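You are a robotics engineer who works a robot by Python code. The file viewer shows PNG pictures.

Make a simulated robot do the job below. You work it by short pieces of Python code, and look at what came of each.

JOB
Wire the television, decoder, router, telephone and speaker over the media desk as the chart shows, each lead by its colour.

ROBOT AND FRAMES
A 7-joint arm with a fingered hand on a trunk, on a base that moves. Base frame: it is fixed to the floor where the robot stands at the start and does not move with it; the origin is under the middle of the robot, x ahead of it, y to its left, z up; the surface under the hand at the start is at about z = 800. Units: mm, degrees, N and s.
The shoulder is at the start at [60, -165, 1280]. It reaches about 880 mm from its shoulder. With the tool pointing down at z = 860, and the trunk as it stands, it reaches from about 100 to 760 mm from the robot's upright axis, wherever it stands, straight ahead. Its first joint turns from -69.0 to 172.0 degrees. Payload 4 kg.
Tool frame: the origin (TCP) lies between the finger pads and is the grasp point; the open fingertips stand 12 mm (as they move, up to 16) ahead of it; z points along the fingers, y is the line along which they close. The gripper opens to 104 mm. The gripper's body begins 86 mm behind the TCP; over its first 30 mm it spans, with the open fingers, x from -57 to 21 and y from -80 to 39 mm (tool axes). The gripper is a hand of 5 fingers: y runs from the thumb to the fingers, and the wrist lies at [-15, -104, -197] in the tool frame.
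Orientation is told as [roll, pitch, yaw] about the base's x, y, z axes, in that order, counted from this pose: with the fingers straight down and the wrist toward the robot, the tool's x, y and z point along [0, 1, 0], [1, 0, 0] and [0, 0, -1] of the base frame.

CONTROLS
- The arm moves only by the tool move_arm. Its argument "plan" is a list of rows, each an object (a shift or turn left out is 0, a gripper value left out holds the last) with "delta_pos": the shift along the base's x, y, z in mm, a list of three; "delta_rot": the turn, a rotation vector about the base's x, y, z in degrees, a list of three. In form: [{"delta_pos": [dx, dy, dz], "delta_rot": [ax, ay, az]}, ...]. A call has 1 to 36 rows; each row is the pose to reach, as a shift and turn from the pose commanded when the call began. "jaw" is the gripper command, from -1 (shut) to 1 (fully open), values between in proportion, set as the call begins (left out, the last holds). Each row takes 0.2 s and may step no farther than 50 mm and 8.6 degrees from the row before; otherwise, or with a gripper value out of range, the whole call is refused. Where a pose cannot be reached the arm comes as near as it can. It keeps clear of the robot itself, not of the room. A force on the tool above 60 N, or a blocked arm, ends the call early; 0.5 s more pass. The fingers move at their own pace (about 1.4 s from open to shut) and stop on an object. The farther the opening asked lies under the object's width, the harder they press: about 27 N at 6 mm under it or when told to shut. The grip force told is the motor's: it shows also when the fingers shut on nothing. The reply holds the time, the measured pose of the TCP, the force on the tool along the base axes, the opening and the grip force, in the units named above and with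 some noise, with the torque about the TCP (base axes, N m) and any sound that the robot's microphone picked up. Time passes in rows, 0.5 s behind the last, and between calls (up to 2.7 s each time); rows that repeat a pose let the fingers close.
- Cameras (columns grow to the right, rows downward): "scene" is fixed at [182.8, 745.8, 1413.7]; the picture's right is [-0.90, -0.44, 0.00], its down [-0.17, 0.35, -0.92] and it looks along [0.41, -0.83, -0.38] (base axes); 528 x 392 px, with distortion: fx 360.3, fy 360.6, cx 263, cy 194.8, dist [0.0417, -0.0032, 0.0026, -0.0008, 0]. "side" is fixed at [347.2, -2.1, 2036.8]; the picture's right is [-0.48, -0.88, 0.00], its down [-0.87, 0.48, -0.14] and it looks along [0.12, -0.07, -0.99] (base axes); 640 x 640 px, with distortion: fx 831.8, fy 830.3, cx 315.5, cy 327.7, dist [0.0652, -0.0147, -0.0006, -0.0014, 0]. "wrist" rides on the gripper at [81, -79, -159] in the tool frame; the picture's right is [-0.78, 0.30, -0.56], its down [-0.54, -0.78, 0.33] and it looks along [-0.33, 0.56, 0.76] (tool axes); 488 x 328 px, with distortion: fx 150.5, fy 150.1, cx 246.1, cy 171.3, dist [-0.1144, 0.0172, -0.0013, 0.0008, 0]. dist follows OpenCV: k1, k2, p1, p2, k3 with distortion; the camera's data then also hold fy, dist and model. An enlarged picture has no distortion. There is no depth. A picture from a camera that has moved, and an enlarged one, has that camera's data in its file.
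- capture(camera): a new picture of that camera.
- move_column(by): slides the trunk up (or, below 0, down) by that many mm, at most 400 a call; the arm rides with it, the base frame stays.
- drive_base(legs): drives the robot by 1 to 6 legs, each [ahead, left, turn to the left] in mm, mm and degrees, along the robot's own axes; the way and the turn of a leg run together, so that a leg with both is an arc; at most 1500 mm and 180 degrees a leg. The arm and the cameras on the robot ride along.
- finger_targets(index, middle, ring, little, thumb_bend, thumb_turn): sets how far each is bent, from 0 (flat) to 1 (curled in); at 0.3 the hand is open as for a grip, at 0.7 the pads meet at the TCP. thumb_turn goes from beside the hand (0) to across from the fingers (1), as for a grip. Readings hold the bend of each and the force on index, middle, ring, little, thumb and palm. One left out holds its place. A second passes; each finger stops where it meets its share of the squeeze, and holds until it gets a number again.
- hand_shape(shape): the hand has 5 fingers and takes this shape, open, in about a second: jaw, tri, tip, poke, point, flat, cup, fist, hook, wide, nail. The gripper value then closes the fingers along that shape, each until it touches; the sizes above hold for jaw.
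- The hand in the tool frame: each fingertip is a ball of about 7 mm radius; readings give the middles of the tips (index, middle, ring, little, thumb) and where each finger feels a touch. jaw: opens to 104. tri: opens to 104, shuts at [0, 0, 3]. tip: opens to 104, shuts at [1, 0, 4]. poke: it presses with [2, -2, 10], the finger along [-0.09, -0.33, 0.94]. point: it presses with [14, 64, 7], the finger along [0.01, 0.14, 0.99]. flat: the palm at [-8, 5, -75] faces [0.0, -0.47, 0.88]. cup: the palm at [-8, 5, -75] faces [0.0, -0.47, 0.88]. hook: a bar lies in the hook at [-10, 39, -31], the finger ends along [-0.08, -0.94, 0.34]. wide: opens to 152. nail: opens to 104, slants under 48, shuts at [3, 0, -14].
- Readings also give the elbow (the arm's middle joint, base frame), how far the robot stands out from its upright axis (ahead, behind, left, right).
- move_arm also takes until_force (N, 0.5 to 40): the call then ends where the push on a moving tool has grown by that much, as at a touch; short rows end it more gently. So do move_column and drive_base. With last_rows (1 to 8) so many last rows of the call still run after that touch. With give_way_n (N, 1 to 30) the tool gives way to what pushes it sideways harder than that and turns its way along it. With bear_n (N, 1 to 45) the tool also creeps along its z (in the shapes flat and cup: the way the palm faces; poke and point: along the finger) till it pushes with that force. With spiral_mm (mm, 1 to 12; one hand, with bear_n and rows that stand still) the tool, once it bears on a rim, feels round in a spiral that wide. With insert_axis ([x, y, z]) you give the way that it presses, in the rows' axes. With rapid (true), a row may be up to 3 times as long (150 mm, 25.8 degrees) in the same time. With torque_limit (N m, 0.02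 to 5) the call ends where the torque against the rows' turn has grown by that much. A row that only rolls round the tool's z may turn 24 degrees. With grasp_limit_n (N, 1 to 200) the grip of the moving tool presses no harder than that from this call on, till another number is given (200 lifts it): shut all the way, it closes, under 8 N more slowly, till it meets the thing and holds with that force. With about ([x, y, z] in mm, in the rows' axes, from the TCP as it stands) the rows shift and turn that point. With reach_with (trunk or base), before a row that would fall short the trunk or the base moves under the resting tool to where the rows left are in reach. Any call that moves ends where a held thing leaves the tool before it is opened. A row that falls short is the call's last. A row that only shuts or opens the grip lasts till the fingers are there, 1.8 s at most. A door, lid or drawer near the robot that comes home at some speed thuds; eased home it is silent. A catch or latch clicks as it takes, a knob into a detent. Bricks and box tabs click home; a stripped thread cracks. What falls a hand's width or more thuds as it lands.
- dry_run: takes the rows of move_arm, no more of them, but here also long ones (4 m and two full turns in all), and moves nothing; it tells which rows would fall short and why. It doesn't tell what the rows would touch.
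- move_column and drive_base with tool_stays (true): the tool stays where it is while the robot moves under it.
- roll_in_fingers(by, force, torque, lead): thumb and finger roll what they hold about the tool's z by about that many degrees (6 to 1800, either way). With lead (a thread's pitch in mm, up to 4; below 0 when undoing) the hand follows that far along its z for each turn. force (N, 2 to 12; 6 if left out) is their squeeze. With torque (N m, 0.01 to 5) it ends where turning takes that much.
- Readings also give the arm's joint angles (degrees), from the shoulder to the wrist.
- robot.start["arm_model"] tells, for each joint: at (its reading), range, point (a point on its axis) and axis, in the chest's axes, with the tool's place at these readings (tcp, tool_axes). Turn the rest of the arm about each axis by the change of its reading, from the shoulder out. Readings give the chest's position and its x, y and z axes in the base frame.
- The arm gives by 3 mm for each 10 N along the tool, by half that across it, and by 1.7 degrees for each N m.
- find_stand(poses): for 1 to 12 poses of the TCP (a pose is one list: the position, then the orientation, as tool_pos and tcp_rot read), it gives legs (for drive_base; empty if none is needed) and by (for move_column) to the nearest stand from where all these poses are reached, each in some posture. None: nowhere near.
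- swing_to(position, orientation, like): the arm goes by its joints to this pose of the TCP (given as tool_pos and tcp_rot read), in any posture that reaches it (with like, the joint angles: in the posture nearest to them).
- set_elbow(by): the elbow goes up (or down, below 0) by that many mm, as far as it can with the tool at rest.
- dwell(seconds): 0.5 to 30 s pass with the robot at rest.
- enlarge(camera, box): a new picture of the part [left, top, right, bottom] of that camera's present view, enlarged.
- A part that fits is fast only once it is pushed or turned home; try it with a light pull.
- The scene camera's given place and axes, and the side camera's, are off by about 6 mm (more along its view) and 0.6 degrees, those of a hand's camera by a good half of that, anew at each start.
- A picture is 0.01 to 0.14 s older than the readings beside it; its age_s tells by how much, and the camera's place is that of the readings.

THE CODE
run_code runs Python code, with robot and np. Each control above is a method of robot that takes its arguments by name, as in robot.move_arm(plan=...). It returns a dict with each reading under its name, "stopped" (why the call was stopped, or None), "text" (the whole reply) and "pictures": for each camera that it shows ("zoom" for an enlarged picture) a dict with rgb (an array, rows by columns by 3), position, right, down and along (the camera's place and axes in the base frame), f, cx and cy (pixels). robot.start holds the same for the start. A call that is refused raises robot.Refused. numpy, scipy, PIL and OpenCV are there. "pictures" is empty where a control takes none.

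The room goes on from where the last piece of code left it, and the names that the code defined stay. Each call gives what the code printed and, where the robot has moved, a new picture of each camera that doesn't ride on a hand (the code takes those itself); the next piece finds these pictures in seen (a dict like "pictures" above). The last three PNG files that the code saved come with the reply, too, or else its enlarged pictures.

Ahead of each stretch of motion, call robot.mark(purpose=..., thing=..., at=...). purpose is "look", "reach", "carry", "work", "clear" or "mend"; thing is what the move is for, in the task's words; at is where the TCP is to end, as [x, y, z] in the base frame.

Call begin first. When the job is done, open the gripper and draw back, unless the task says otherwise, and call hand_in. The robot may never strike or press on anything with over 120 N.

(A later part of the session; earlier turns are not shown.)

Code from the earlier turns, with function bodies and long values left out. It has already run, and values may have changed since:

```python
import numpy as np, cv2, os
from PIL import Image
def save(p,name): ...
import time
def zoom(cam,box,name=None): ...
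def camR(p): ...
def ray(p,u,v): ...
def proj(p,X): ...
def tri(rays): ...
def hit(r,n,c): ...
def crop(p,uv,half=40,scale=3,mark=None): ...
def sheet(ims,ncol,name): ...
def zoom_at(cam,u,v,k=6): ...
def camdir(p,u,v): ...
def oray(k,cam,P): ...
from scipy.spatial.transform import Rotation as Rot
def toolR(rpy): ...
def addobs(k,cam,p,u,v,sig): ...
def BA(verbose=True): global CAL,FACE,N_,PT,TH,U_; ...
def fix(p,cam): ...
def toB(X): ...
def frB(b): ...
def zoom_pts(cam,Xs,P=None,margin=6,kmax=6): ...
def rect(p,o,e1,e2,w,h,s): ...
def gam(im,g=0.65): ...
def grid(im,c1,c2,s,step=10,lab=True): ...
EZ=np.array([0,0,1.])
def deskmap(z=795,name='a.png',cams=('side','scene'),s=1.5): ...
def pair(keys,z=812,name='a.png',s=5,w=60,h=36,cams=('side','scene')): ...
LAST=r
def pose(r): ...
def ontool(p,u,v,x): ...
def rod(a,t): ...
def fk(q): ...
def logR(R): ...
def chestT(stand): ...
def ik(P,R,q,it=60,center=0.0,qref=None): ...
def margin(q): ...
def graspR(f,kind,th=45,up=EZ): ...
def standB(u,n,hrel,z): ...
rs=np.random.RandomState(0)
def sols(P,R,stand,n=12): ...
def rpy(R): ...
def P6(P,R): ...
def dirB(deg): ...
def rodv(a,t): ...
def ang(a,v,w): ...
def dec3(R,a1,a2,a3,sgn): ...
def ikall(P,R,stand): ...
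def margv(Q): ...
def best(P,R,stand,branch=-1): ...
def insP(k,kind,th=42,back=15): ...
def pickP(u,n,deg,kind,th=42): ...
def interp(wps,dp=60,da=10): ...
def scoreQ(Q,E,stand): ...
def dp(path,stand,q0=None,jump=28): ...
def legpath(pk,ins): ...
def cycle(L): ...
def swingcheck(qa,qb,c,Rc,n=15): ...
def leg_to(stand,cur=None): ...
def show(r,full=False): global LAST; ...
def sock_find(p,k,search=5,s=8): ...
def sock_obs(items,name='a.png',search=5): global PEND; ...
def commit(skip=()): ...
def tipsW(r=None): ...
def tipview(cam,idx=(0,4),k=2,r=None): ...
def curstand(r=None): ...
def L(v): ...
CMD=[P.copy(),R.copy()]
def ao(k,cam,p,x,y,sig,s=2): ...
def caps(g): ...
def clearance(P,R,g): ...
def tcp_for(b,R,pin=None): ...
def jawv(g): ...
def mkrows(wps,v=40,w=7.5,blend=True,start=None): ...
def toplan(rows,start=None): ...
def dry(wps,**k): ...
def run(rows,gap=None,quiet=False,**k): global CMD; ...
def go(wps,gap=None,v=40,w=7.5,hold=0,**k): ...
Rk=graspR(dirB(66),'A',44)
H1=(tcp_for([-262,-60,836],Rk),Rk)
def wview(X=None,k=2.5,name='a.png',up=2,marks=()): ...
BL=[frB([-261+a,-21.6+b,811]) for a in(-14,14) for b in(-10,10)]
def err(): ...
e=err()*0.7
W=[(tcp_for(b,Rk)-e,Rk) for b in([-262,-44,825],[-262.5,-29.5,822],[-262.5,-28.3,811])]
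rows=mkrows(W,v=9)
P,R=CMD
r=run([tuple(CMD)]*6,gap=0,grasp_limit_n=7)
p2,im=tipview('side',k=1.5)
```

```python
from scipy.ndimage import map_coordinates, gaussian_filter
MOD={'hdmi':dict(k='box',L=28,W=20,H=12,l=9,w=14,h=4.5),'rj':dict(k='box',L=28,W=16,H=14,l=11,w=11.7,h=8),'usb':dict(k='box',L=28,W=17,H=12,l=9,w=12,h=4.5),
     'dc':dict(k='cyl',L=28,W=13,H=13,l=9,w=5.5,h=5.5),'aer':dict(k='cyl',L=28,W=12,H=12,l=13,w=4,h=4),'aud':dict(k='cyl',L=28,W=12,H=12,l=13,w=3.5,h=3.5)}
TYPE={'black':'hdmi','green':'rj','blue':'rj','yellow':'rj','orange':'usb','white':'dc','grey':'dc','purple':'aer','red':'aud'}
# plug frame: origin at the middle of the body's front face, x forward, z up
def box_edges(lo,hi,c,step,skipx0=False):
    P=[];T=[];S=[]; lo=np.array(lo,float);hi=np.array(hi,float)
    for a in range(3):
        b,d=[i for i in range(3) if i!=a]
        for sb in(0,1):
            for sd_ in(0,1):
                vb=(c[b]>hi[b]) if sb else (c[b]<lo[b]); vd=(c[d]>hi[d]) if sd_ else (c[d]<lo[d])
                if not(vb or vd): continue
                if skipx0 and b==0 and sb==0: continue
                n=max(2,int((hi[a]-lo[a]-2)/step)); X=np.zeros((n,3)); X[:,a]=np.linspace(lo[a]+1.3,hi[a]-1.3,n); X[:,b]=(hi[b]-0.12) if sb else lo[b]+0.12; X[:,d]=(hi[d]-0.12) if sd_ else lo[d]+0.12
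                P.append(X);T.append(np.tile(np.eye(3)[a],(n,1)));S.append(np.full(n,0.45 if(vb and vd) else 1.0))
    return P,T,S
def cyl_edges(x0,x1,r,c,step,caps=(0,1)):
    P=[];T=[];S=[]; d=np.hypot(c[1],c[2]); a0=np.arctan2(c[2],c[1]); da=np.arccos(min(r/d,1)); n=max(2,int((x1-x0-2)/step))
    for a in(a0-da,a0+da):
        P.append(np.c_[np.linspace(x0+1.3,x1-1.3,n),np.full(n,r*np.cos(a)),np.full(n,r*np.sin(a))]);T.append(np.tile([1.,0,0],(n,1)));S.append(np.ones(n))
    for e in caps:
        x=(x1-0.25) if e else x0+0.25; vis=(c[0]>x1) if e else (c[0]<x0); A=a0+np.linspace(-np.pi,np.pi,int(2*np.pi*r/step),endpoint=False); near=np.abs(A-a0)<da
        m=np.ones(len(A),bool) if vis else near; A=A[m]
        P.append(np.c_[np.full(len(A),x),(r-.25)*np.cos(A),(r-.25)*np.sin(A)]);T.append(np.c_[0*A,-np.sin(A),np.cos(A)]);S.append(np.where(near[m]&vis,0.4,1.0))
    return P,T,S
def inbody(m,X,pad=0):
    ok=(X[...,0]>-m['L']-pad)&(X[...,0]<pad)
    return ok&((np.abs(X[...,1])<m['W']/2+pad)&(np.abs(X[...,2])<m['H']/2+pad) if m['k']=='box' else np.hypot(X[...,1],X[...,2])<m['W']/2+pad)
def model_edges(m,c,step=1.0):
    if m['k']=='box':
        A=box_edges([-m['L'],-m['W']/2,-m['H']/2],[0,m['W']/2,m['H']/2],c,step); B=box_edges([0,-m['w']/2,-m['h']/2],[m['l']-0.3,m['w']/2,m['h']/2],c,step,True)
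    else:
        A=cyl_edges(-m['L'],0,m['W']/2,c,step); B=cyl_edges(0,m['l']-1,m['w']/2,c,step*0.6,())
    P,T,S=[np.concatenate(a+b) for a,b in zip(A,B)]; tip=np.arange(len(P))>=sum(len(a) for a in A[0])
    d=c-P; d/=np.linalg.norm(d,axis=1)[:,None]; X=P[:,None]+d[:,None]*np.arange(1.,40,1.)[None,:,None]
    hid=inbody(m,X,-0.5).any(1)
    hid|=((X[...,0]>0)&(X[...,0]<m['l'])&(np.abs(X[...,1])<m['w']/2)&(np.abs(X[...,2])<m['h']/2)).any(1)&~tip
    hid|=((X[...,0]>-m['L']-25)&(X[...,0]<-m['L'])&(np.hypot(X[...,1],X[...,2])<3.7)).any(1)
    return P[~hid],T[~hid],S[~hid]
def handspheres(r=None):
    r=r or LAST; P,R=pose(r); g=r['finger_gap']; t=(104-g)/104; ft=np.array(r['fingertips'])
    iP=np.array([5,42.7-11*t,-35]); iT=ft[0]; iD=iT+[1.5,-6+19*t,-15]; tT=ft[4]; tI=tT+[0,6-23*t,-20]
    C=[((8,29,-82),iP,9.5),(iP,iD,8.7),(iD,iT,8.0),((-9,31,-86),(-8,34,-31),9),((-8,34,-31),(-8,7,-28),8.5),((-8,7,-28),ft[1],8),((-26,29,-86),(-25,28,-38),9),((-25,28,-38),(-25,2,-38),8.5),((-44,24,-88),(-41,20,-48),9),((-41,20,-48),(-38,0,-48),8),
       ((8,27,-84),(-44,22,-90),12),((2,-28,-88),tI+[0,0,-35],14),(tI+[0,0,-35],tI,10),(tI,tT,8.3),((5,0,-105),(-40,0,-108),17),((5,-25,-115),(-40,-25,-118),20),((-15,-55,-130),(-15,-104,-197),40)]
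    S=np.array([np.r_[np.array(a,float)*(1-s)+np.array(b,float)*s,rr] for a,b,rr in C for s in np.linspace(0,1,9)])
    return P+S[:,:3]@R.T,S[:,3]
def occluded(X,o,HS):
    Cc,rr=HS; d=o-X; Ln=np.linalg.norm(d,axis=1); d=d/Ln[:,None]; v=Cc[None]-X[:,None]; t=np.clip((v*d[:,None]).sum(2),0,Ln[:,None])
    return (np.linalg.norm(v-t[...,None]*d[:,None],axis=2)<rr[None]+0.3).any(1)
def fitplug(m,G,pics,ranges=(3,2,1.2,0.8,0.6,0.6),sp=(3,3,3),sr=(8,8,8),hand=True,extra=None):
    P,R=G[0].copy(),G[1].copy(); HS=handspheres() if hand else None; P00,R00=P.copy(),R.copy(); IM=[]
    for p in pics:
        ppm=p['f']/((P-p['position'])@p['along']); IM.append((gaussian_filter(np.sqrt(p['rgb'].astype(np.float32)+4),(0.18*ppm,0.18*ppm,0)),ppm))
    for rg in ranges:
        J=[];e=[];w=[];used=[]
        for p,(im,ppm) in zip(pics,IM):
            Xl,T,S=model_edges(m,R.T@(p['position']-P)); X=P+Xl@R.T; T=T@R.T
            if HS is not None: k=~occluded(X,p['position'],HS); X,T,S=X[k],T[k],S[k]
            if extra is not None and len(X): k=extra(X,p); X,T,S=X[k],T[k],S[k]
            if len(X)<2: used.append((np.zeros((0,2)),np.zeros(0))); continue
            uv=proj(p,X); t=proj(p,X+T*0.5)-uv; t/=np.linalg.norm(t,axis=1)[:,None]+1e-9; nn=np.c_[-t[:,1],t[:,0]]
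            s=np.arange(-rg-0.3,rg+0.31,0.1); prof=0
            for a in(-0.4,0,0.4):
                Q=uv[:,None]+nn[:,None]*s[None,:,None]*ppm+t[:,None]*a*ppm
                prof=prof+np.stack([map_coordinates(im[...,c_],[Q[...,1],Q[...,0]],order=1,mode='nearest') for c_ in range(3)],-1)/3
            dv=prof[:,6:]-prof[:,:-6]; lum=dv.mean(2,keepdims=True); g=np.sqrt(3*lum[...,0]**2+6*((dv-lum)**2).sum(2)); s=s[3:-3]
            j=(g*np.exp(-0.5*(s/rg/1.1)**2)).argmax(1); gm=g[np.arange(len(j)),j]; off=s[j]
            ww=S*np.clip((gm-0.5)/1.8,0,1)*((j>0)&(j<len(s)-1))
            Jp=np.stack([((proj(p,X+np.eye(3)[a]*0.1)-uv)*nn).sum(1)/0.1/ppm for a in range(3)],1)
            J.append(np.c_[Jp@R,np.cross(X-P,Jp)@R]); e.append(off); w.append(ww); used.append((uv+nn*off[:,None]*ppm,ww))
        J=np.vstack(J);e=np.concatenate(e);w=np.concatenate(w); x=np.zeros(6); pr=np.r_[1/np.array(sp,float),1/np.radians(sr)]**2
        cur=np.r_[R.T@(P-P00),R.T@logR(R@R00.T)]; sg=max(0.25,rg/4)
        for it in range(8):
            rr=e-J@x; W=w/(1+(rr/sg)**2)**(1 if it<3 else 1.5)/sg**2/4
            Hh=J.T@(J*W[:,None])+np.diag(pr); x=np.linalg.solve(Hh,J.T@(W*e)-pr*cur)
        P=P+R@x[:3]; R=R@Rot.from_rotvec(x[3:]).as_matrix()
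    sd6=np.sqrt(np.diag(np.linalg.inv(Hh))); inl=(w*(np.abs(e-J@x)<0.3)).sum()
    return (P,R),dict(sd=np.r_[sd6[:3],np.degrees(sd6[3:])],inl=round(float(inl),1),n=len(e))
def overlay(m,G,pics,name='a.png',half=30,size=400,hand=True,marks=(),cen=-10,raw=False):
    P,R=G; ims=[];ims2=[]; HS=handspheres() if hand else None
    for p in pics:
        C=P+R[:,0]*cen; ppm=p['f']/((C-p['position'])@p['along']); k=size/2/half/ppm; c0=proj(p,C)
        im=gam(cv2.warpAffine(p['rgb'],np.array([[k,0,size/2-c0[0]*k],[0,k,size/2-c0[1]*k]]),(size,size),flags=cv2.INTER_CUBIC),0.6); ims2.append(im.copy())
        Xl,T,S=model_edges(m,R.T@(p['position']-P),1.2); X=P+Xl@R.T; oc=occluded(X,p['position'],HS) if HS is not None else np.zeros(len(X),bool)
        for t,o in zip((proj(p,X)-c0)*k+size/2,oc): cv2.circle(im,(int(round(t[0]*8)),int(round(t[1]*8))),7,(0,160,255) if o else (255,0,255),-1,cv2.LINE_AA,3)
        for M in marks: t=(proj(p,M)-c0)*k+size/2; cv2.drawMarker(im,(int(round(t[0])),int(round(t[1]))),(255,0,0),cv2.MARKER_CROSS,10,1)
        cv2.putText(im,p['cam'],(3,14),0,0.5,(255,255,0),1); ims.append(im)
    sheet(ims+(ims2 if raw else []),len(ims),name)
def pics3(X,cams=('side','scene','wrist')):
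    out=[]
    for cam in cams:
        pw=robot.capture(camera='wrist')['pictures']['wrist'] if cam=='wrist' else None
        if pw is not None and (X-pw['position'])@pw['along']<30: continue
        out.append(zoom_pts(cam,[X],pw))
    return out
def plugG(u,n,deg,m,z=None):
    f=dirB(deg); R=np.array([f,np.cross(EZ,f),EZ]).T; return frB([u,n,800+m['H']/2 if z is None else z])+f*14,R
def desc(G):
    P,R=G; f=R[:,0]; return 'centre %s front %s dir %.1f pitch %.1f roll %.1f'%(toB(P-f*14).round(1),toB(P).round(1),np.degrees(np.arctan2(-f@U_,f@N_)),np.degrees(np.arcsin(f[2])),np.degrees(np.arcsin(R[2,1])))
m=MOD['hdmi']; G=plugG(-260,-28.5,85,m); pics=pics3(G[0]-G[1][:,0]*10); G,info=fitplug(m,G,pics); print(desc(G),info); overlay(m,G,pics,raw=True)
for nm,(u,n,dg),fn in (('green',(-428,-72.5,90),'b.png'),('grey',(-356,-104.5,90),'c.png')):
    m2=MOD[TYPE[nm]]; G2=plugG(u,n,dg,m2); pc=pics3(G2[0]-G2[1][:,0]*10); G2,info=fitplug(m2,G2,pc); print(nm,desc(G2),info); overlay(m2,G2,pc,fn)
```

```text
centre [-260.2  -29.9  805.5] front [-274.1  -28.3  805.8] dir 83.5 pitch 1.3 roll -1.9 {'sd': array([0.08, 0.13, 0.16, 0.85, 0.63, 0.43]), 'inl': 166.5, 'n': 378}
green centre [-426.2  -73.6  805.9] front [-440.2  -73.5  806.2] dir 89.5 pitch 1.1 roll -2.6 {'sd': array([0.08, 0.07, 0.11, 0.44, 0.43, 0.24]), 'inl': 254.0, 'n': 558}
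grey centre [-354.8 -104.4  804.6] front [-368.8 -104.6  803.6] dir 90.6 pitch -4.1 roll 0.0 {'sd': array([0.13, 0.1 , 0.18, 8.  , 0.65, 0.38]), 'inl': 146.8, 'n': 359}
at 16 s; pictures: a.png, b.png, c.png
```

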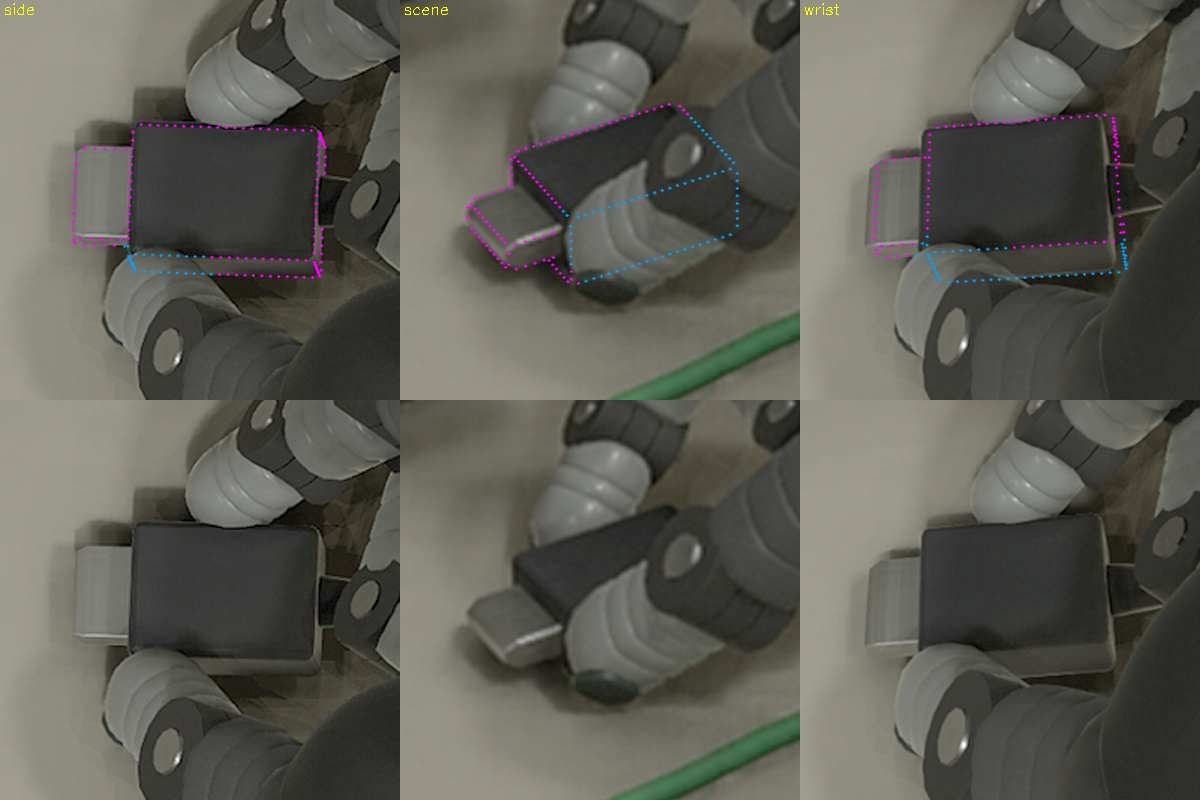

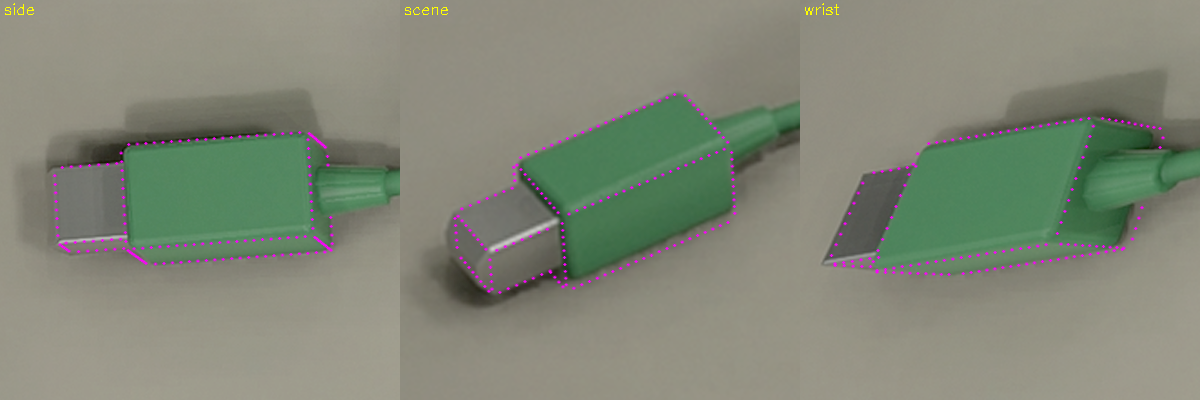

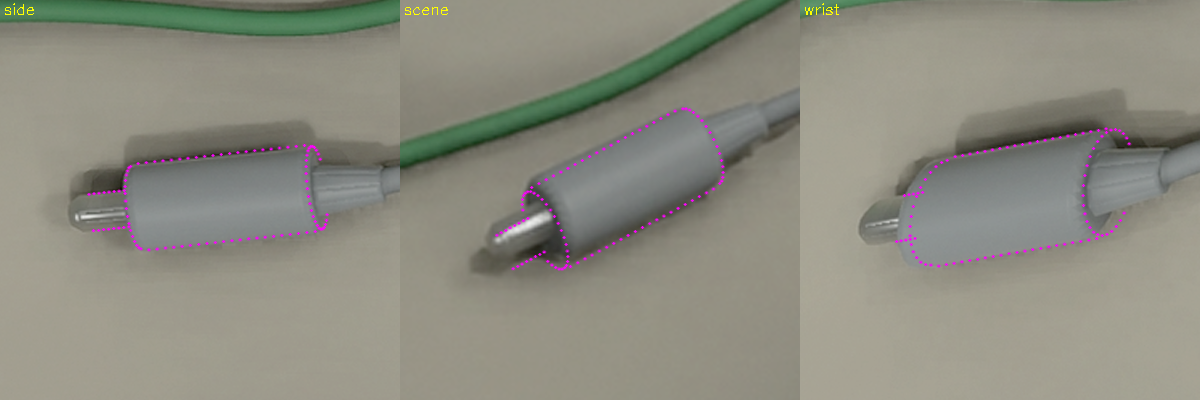

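```python
for deg,n in((75,-38),(75,-40),(78,-40),(72,-38)):
    R=graspR(dirB(deg),'A',44); print(deg,n,clearance(tcp_for([-259,n,809.5],R),R,32))
robot.mark(purpose='carry',thing='black plug, out from under the router for a square grip',at=L(frB([-259,-38,812])))
C0=G[0]-G[1][:,0]*14; Rz=rod(EZ,np.radians(-9)); P,R=CMD; sh=-N_*9.5
r=go([(C0+sh+Rz@(P-C0)+EZ*0.2,Rz@R)],v=3,w=2.5)
m=MOD['hdmi']; G=(C0+sh+Rz@(G[0]-C0),Rz@G[1]); pics=pics3(G[0]-G[1][:,0]*10,('side','scene')); G,info=fitplug(m,G,pics); print(desc(G),info); overlay(m,G,pics,half=50,size=500)
print(r['finger forces'])
```

```text
75 -38 (np.float64(10.0), 0, np.float64(6.6))
75 -40 (np.float64(11.9), 0, np.float64(6.6))
78 -40 (np.float64(9.4), 0, np.float64(6.6))
72 -38 (np.float64(12.2), 0, np.float64(6.6))
   (off by [ 1.77  0.25 -0.2 ] 0.2 deg)
t 18.1 stop: None | B [-258.8  -37.8  811.7] F(u,n,z) [ 0.1  0.2 -1.1] gap 21.6 grip 3.4 q [-22, 34, 18, 90, 5, -28, 101] elb [ -49. -489. 1019.]
   > touch: [[-0.1, 11.6, 2.8], -, -, -, [2.4, -10.8, 3.0]]
   > joints allow a turn about the tool's z of: [180.0, -330.0]
centre [-259.6  -37.9  805.7] front [-273.2  -34.5  806.1] dir 75.9 pitch 1.6 roll 1.4 {'sd': array([0.07, 0.15, 0.17, 1.25, 0.64, 0.51]), 'inl': 126.7, 'n': 254}
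[2.4, 0.0, 0.0, 0.1, 2.2, 0.0]
at 18 s; pictures: scene, side, a.png
```

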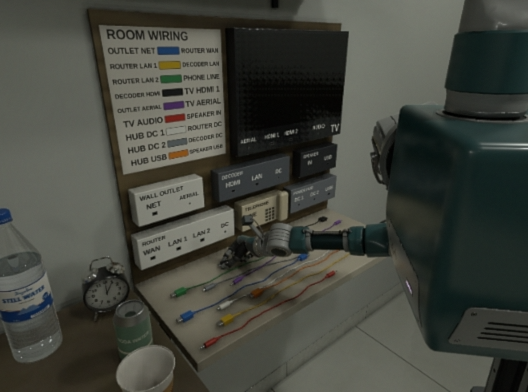

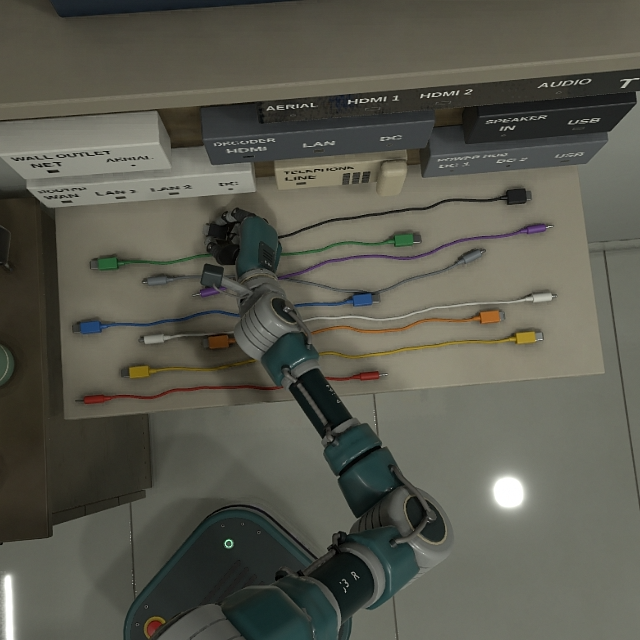

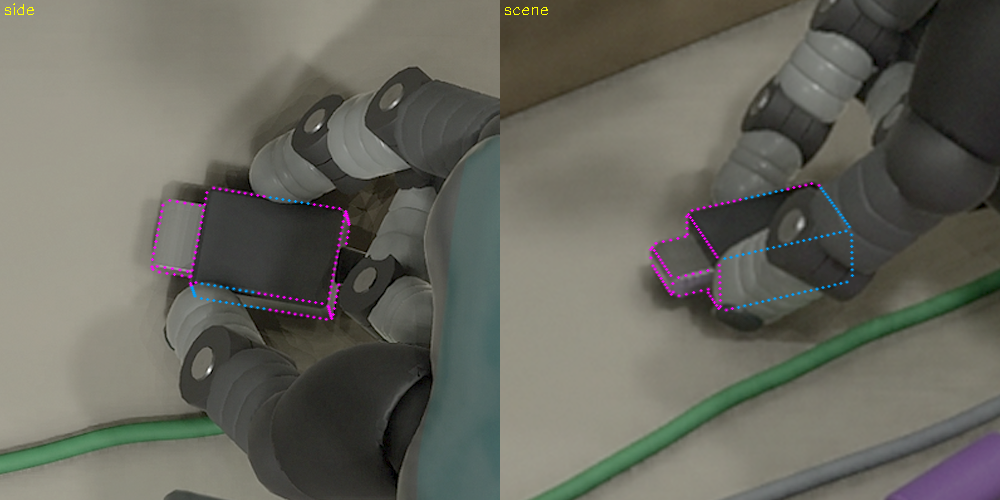

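```python
Rk=graspR(dirB(76),'A',44); b=toB(G[0]-G[1][:,0]*15.5); b[2]=809.6
robot.mark(purpose='reach',thing='black lead, left plug',at=L(tcp_for(b,Rk)))
rows=[tuple(CMD)]+mkrows([(tcp_for(b,Rk),Rk)],v=5,w=5)
r=run(rows,gap=30); print(toB(tipsW()[[0,4]]),r['finger forces'])
pics=pics3(G[0]-G[1][:,0]*10); G,info=fitplug(m,G,pics[:2]); print(desc(G),info); overlay(m,G,pics,half=40)
print('tips in plug frame',(tipsW()[[0,4]]-G[0])@G[1])
```

```text
t 20.7 stop: None | B [-254.1  -38.9  812.1] F(u,n,z) [0.3 0.7 0.5] gap 30.1 grip 0.0 q [-29, 56, 5, 82, 23, -5, 99] elb [   4. -421. 1104.]
   > joints allow a turn about the tool's z of: [150.0, -80.0]
[[-251.15  -16.94  808.9 ]
 [-261.28  -59.67  810.01]] [0.1, 0.1, 0.0, 0.0, 0.1, 0.1]
centre [-258.1  -35.4  805. ] front [-272.1  -35.7  805.7] dir 91.1 pitch 2.8 roll -2.6 {'sd': array([0.08, 0.15, 0.17, 0.94, 0.58, 0.44]), 'inl': 129.4, 'n': 343}
tips in plug frame [[-21.14 -18.48   3.39]
 [-10.16  23.97   5.91]]
at 21 s; pictures: scene, side, a.png
```

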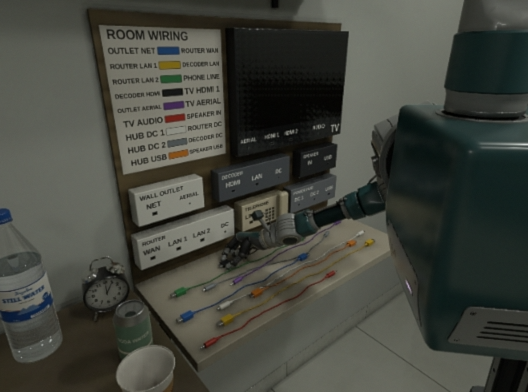

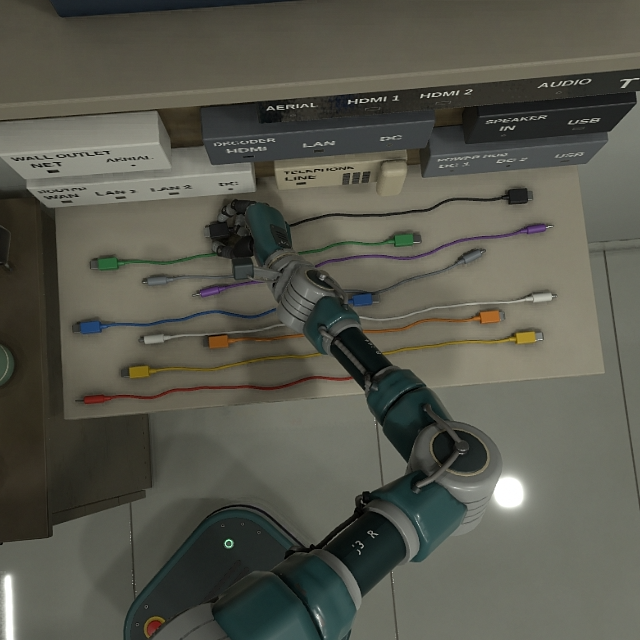

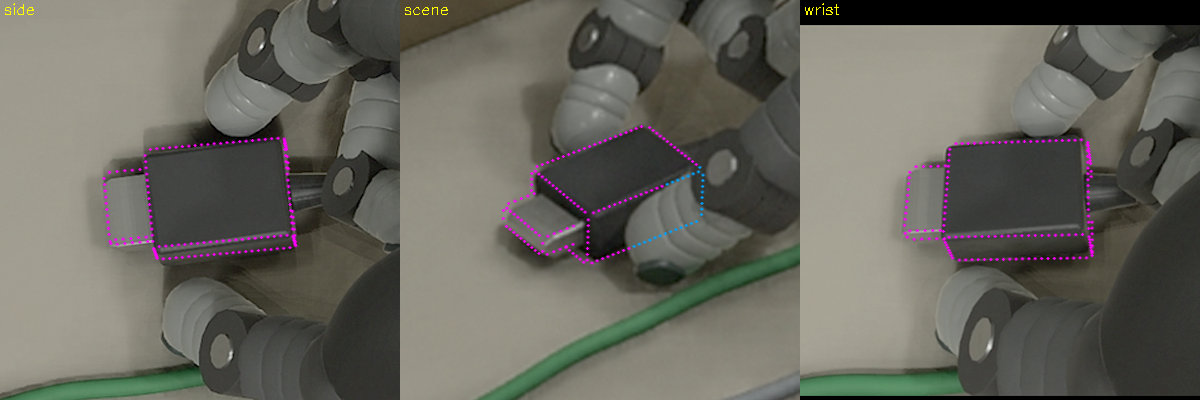

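```python
Rk=graspR(dirB(84),'A',44); b=np.array([-255.6,-38.3,809.4]); print(clearance(tcp_for(b,Rk),Rk,30))
r=run(mkrows([(tcp_for(b,Rk),Rk)],v=3,w=2.7),until_force=4); print(toB(tipsW()[[0,4]]),r['finger forces'])
pics=pics3(G[0]-G[1][:,0]*10); G,info=fitplug(m,G,pics[:2]); print(desc(G),info)
print('tips in plug frame',(tipsW()[[0,4]]-G[0])@G[1])
r=run([tuple(CMD)]*6,gap=0,grasp_limit_n=200); print(r['fingertips'],r['bend'],r['finger forces'])
pics=pics3(G[0]-G[1][:,0]*10); G,info=fitplug(m,G,pics[:2]); print(desc(G),info); overlay(m,G,pics,half=35,raw=True)
print('tips in plug frame',(tipsW()[[0,4]]-G[0])@G[1])
```

```text
(np.float64(3.0), 0, np.float64(6.5))
   (off by [-0.41  1.41  0.92] 0.4 deg)
t 22.0 stop: None | B [-252.9  -37.2  812.6] F(u,n,z) [-0.6  0.1 -0.2] gap 30.1 grip 0.1 q [-27, 65, -7, 76, 27, 6, 102] elb [   0. -383. 1143.]
   > joints allow a turn about the tool's z of: [140.0, -60.0]
[[-253.01  -15.07  809.32]
 [-257.33  -58.76  810.59]] [0.1, 0.0, 0.0, 0.1, 0.0, 0.0]
centre [-257.1  -34.1  805.2] front [-270.8  -36.7  805.9] dir 100.6 pitch 2.9 roll -2.4 {'sd': array([0.1 , 0.13, 0.17, 0.84, 0.53, 0.42]), 'inl': 136.7, 'n': 332}
tips in plug frame [[-21.28 -18.15   3.77]
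 [ -8.98  23.95   6.2 ]]
   (off by [-0.32  1.45  0.92] 0.4 deg)
t 24.0 stop: None | B [-252.9  -37.2  812.6] F(u,n,z) [-0.5 -0.6  1.2] gap 12.3 grip 27.2 q [-27, 65, -7, 76, 27, 6, 102] elb [   0. -383. 1143.]
   > mean force: [-0.17, 0.0, 0.29]
   > touch: [[1.5, 9.4, 2.9], -, -, -, [1.1, -13.0, 3.7]]
   > joints allow a turn about the tool's z of: [140.0, -60.0]
[[1.1, 13.4, 3.8], [-8.1, -3.2, -56.8], [-24.9, -6.6, -63.9], [-36.5, -7.1, -69.6], [0.3, -16.6, 2.9]] [0.65, 1.0, 1.0, 1.0, 0.63, 1.0] [25.6, 0.1, 0.1, 0.0, 25.8, 0.1]
centre [-256.5  -37.2  805.6] front [-270.4  -38.4  806.3] dir 94.6 pitch 3.1 roll 0.3 {'sd': array([0.07, 0.19, 0.16, 1.59, 0.52, 0.41]), 'inl': 102.6, 'n': 274}
tips in plug frame [[-16.48 -13.57   5.42]
 [-11.95  16.1    5.06]]
at 24 s; pictures: scene, side, a.png
```

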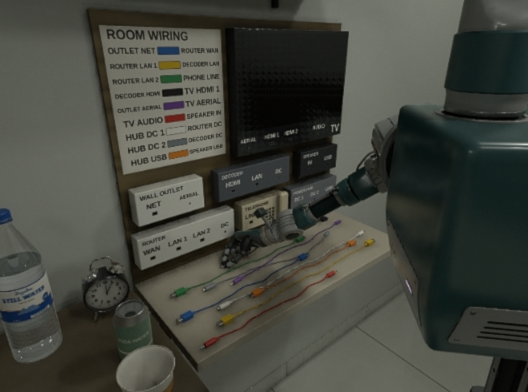

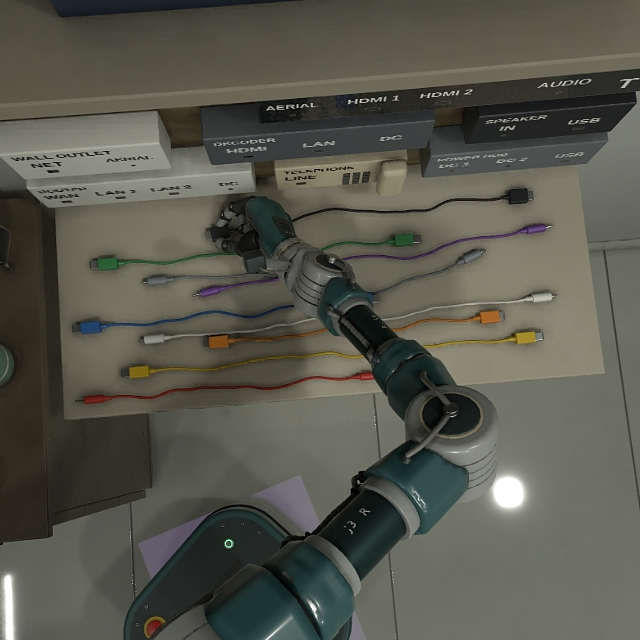

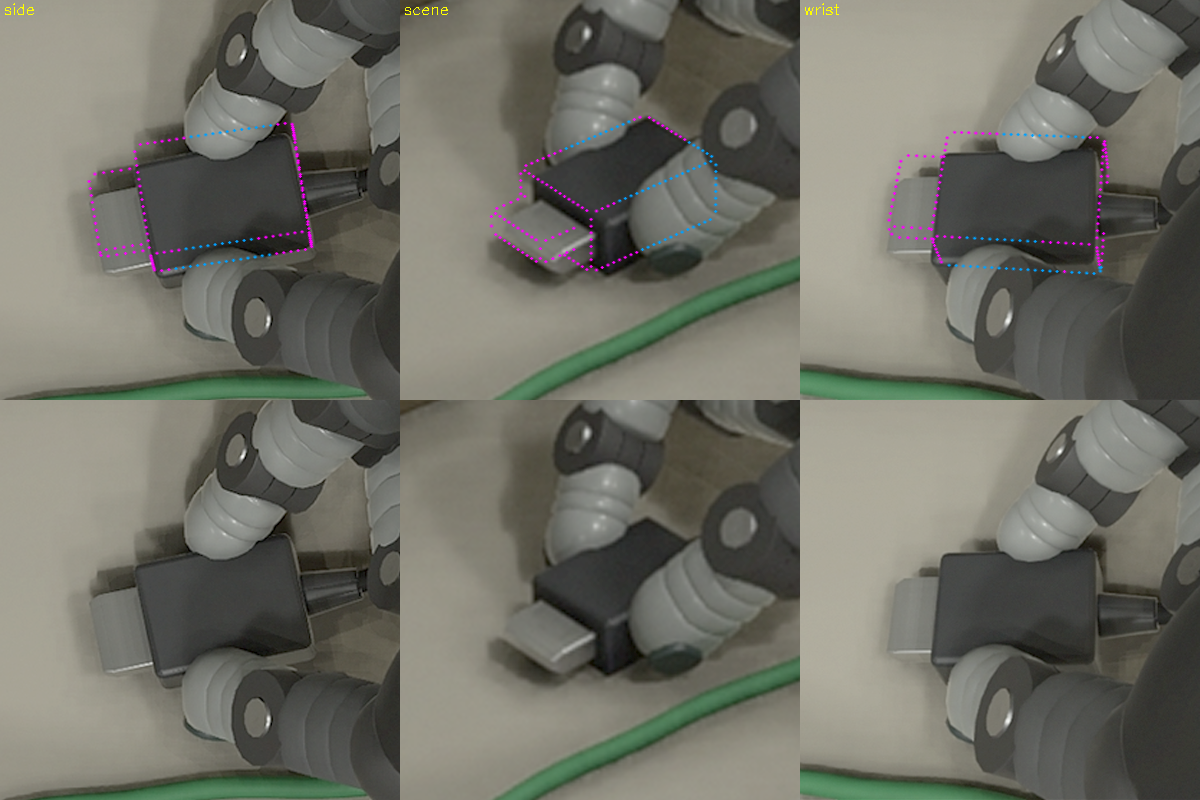

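```python
MOD['rj'].update(H=13,l=11.7); MOD['hdmi'].update(H=11.6); MOD['usb'].update(H=11.6)
def fitplug(m,G,pics,ranges=(3,2,1.2,0.8,0.6,0.6),sp=(3,3,3),sr=(8,8,8),hand=True,prior=None,so={'side':0.12,'scene':0.25,'wrist':0.8},HS=None):
    P,R=G[0].copy(),G[1].copy(); HS=(HS or handspheres()) if hand else None; P00,R00=prior or G; K=len(pics); O=np.zeros((K,2))
    for p in pics:
        if 'sm' not in p:
            p['ppm']=p['f']/((P-p['position'])@p['along']); p['sm']=gaussian_filter(np.sqrt(p['rgb'].astype(np.float32)+4),(0.18*p['ppm'],0.18*p['ppm'],0))
    pr=np.r_[1/np.array(sp,float),1/np.radians(sr),np.repeat([1/so[p['cam']] for p in pics],2)]**2
    for rg in ranges:
        J=[];e=[];w=[]
        for ip,p in enumerate(pics):
            im,ppm=p['sm'],p['ppm']
            Xl,T,S=model_edges(m,R.T@(p['position']-P)); X=P+Xl@R.T; T=T@R.T
            if HS is not None: k=~occluded(X,p['position'],HS); X,T,S=X[k],T[k],S[k]
            if len(X)<2: continue
            uv=proj(p,X); t=proj(p,X+T*0.5)-uv; t/=np.linalg.norm(t,axis=1)[:,None]+1e-9; nn=np.c_[-t[:,1],t[:,0]]
            s=np.arange(-rg-0.3,rg+0.31,0.1); prof=0
            for a in(-0.4,0,0.4):
                Q=(uv+O[ip]*ppm)[:,None]+nn[:,None]*s[None,:,None]*ppm+t[:,None]*a*ppm
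                prof=prof+np.stack([map_coordinates(im[...,c_],[Q[...,1],Q[...,0]],order=1,mode='nearest') for c_ in range(3)],-1)/3
            dv=prof[:,6:]-prof[:,:-6]; lum=dv.mean(2,keepdims=True); g=np.sqrt(3*lum[...,0]**2+6*((dv-lum)**2).sum(2)); s=s[3:-3]
            j=(g*np.exp(-0.5*(s/rg/1.1)**2)).argmax(1); gm=g[np.arange(len(j)),j]; off=s[j]
            ww=S*np.clip((gm-0.5)/2.2,0,1)*((j>0)&(j<len(s)-1))
            Jp=np.stack([((proj(p,X+np.eye(3)[a]*0.1)-uv)*nn).sum(1)/0.1/ppm for a in range(3)],1)
            Jo=np.zeros((len(X),2*K)); Jo[:,2*ip:2*ip+2]=nn
            J.append(np.c_[Jp@R,np.cross(X-P,Jp)@R,Jo]); e.append(off); w.append(ww)
        J=np.vstack(J);e=np.concatenate(e);w=np.concatenate(w); x=np.zeros(6+2*K)
        cur=np.r_[R.T@(P-P00),R.T@logR(R@R00.T),O.ravel()]; sg=max(0.25,rg/4)
        for it in range(8):
            rr=e-J@x; W=w/(1+(rr/sg)**2)**(1 if it<3 else 1.5)/sg**2/4
            Hh=J.T@(J*W[:,None])+np.diag(pr); x=np.linalg.solve(Hh,J.T@(W*e)-pr*cur)
        P=P+R@x[:3]; R=R@Rot.from_rotvec(x[3:6]).as_matrix(); O+=x[6:].reshape(K,2)
    sd6=np.sqrt(np.diag(np.linalg.inv(Hh))); inl=(w*np.exp(-0.5*((e-J@x)/0.25)**2)).sum()-0.5*(pr*(cur+x)**2).sum()
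    return (P,R),dict(sd=np.r_[sd6[:3],np.degrees(sd6[3:6])].round(2),inl=round(float(inl),1),n=len(e),off=O.round(1).tolist())
def fitm(m,G,pics,n=10,jp=1.5,jr=4,desk=False,hand=True,**k):
    out=[]; HS=handspheres() if hand else None
    if desk: k.setdefault('sp',(6,6,0.3)); k.setdefault('sr',(0.7,0.7,20))
    for i in range(n):
        dp_=rs.randn(3)*jp*(i>0); dr=np.radians(rs.randn(3)*jr)*(i>0)
        if desk: dp_[2]=0; dr[:2]=0
        C=G[0]-G[1][:,0]*10+G[1]@dp_; R=G[1]@Rot.from_rotvec(dr).as_matrix()
        out.append(fitplug(m,(C+R[:,0]*10,R),pics,ranges=(2.5,1.6,1.0,0.7,0.6,0.6) if i%2 else (1.5,1.0,0.7,0.6,0.6),prior=G,hand=hand,HS=HS,**k))
    out.sort(key=lambda o:-o[1]['inl']); out[0][1]['next']=[o[1]['inl'] for o in out[1:4]]
    for p,o in zip(pics,out[0][1]['off']): p['off']=np.array(o)*p['ppm']
    return out[0]
_ov=overlay
def overlay(m,G,pics,*a,**k):
    pp=[]
    for p in pics:
        q=dict(p); o=p.get('off',(0,0)); q['cx']=p['cx']+o[0]; q['cy']=p['cy']+o[1]; pp.append(q)
    _ov(m,G,pp,*a,**k)
t=time.time(); G,info=fitm(m,plugG(-256.5,-39,98,m),pics); print(desc(G),info,time.time()-t); overlay(m,G,pics,half=30)
print('tips in plug frame',(tipsW()[[0,4]]-G[0])@G[1])
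def inhand(G): P,R=pose(LAST); return R.T@(G[0]-P),R.T@G[1]
def plugnow(H): P,R=pose(LAST); return P+R@H[0],R@H[1]
def tool_for(G,H): R=G[1]@H[1].T; return G[0]-R@H[0],R
RS_=lambda: np.array([N_,np.cross(EZ,N_),EZ]).T
def sockG(k,back): return PT[k]-N_*back,RS_()
H=inhand(G); print(H)
for dg,n in((-72,-45),(-78,-45),(-72,-40),(-90,-50),(-65,-45)):
    R=graspR(dirB(dg),'B',42); print(dg,n,clearance(tcp_for([100,n,809.5],R),R,30))
S1=curstand()
for z in (1280,1340,1400):
    v,qq=dp(interp([tuple(CMD),(CMD[0]-N_*40+EZ*30,CMD[1]),tool_for(sockG('DHDMI',70),H),tool_for(sockG('DHDMI',0),H)],80,12),S1[:3]+(z,)); print(z,v,qq[-1].round())
```

```text
centre [-256.4  -39.8  805.9] front [-270.3  -41.8  806.4] dir 98.4 pitch 2.0 roll -0.3 {'sd': array([0.14, 0.21, 0.35, 1.02, 0.46, 0.38]), 'inl': 163.5, 'n': 391, 'off': [[-0.0, -0.0], [0.1, -0.1], [0.1, 0.5]], 'next': [162.4, 161.6, 160.6]} 2.1508946418762207
tips in plug frame [[-17.8  -15.96   4.89]
 [-11.3   13.35   4.87]]
(array([ 7.18, -6.59, 16.4 ]), array([[ 0.69, -0.18,  0.7 ],
       [-0.26, -0.97,  0.  ],
       [ 0.67, -0.18, -0.72]]))
-72 -45 (np.float64(15.3), 5, np.float64(7.5))
-78 -45 (np.float64(12.9), 5, np.float64(7.5))
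-72 -40 (np.float64(10.7), 5, np.float64(7.5))
-90 -50 (np.float64(9.1), 3, np.float64(7.5))
-65 -45 (np.float64(17.9), 5, np.float64(7.5))
1280 14.0445959963681 [ 28.   5.  40. 100. -61. -88. 103.]
1340 13.55951553271237 [  12.   21.   23.   95.  -40. -100.  125.]
1400 16.852550076484395 [  7.  26.  16.  88. -33. -98. 138.]
at 24 s; pictures: a.png
```

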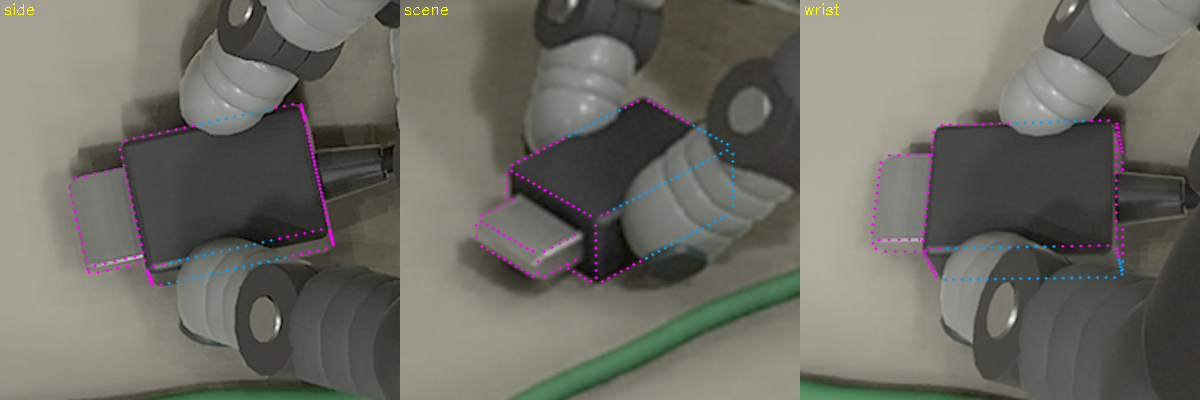

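```python
def plug_pose(u,n,z,deg,pitch=0):
    f=dirB(deg); R=np.array([f,np.cross(EZ,f),EZ]).T@rod(np.array([0,1.,0]),-np.radians(pitch)); return frB([u,n,z]),R
W1=[(CMD[0]-N_*14+EZ*9,CMD[1]),(CMD[0]-N_*50+EZ*45,CMD[1]),tool_for(plug_pose(-232,-135,940,45),H)]
W2=[tool_for(plug_pose(-200,-90,1005,5),H),tool_for(sockG('DHDMI',30),H)]
dry(W1+W2+[tool_for(sockG('DHDMI',0),H)])
print(robot.dry_run(plan=toplan(mkrows(W1+W2)))['text'])
```

```text
19 rows: every row is in reach
every row is in reach
fingertips at the last pose, as now bent (base frame): [[657.0, -94.0, 1020.0], [629.0, -51.0, 1057.0], [618.0, -37.0, 1050.0], [609.0, -30.0, 1046.0], [675.0, -70.0, 1019.0]]
at 24 s; pictures: scene, side
```

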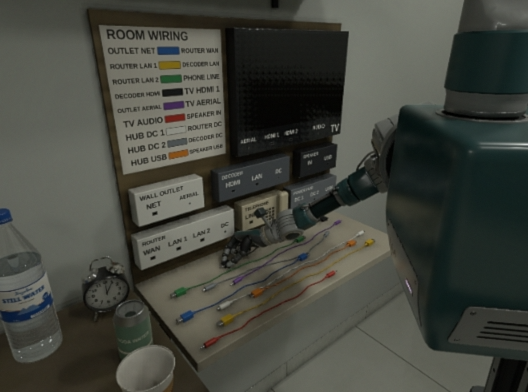

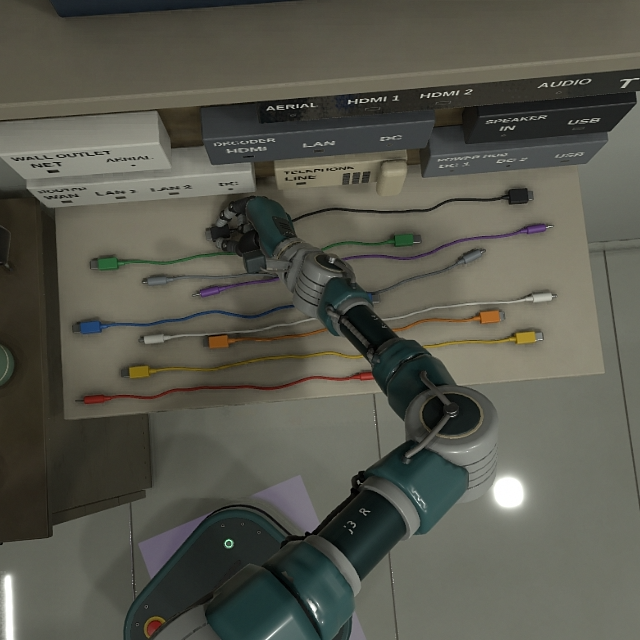

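```python
robot.mark(purpose='carry',thing='black lead to DECODER HDMI',at=L(tool_for(sockG('DHDMI',0),H)[0]))
r=go(W1,v=28,w=7); print(r['finger forces'],r['fingertips'])
G=plugnow(H); pics=pics3(G[0]-G[1][:,0]*10); G,info=fitm(m,G,pics,sr=(8,20,8)); print(desc(G),info); overlay(m,G,pics,half=40,raw=True)
H2=inhand(G); print(H2[0]-H[0],np.degrees(logR(H[1].T@H2[1])))
```

```text
(off by [ 1.78 -0.79  1.8 ] 0.4 deg)
t 26.8 stop: None | B [-216.2 -146.8  948.6] F(u,n,z) [ 0.9  0.5 -0.7] gap 12.3 grip 27.2 q [-31, 19, 30, 131, -12, -73, 112] elb [ -58. -588. 1004.]
   > touch: [[0.8, 7.7, 3.2], -, -, -, [1.3, -12.0, 3.4]]
   > joints allow a turn about the tool's z of: [60.0, -340.0]
[25.5, 0.1, 0.0, 0.1, 25.5, 0.0] [[1.1, 13.4, 3.8], [-8.1, -1.9, -59.3], [-25.7, -4.2, -65.6], [-36.8, -5.7, -71.3], [0.3, -16.6, 2.9]]
centre [-219.7 -144.2  941.3] front [-229.4 -134.2  941.8] dir 44.3 pitch 1.9 roll 2.4 {'sd': array([0.14, 0.18, 0.36, 0.98, 0.65, 0.39]), 'inl': 179.6, 'n': 369, 'off': [[-0.0, -0.0], [0.1, -0.1], [0.6, 0.3]], 'next': [179.4, 179.3, 179.1]}
[0.62 1.31 0.67] [ 2.53 -1.87 -0.29]
at 27 s; pictures: scene, side, a.png
```

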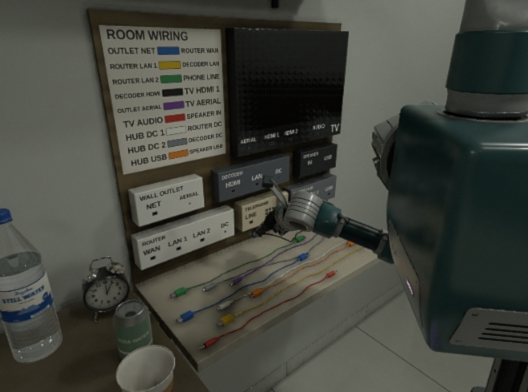

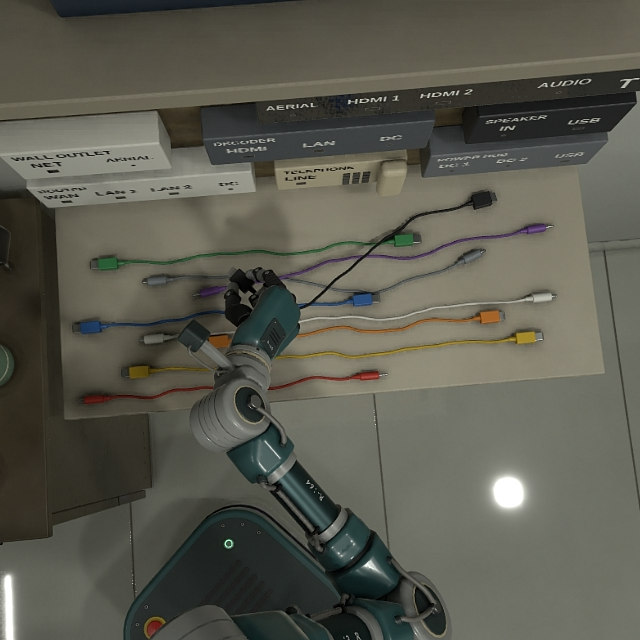

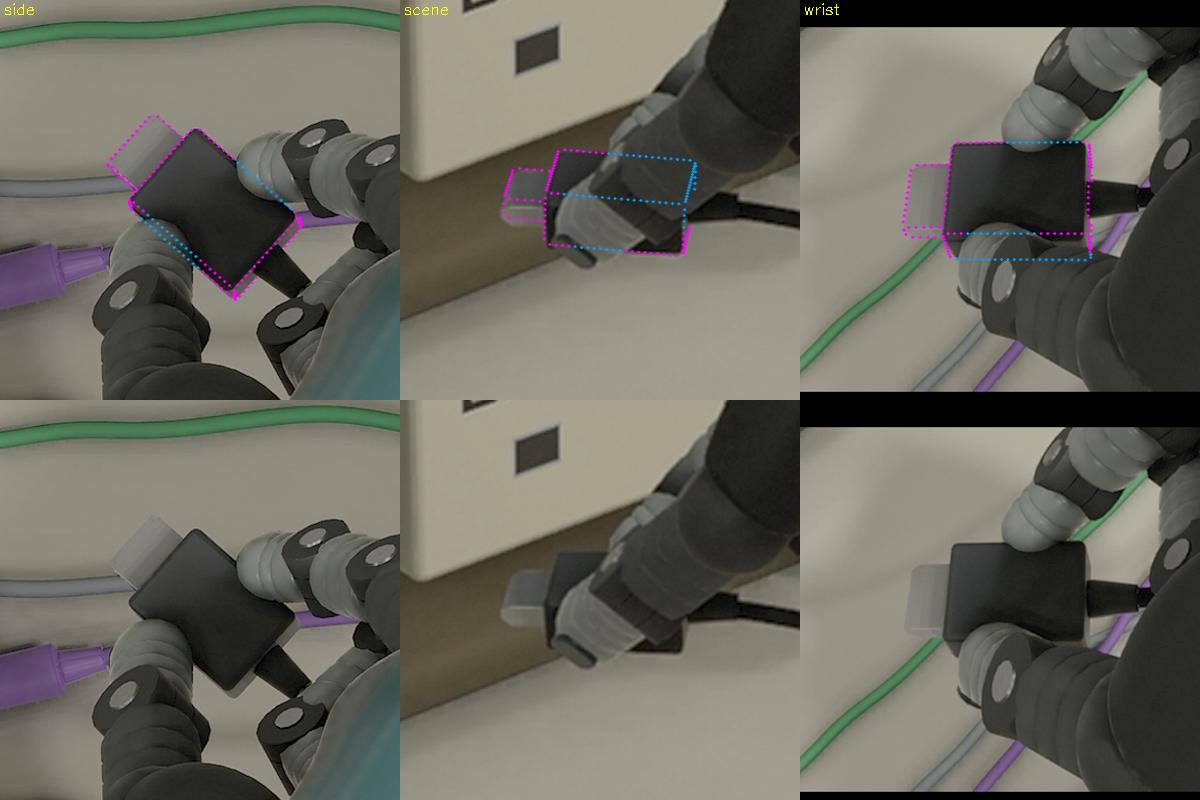

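```python
H=H2
W=[tool_for(plug_pose(-222,-165,985,22),H)]
dry(W+[tool_for(plug_pose(-203,-90,1012,3),H),tool_for(sockG('DHDMI',30),H),tool_for(sockG('DHDMI',0),H)])
r=go(W,v=25,w=6)
def deskview(u,n,w=300,h=200,s=3,z=806,name='a.png',cams=('side',),step=20):
    o=frB([u,n,z]); C=[o+a*U_+b*N_ for a in(-w/2,w/2) for b in(-h/2,h/2)]
    ims=[grid(gam(rect(zoom_pts(cam,C,margin=2),o,U_,N_,w,h,s)),u,n,s,step) for cam in cams]; sheet(ims,1,name)
deskview(90,-70,300,160)
```

```text
10 rows: every row is in reach
   (off by [-0.69  1.36  1.94] 0.3 deg)
t 28.6 stop: None | B [-215.6 -180.2  994.4] F(u,n,z) [-0.4  0.1  0.2] gap 12.3 grip 26.4 q [-17, 14, 21, 137, -36, -102, 112] elb [-139. -557.  959.]
   > touch: [[1.6, 9.2, 3.0], -, -, -, [1.0, -12.3, 2.5]]
   > joints allow a turn about the tool's z of: [320.0, -120.0]
at 29 s; pictures: scene, side, a.png
```

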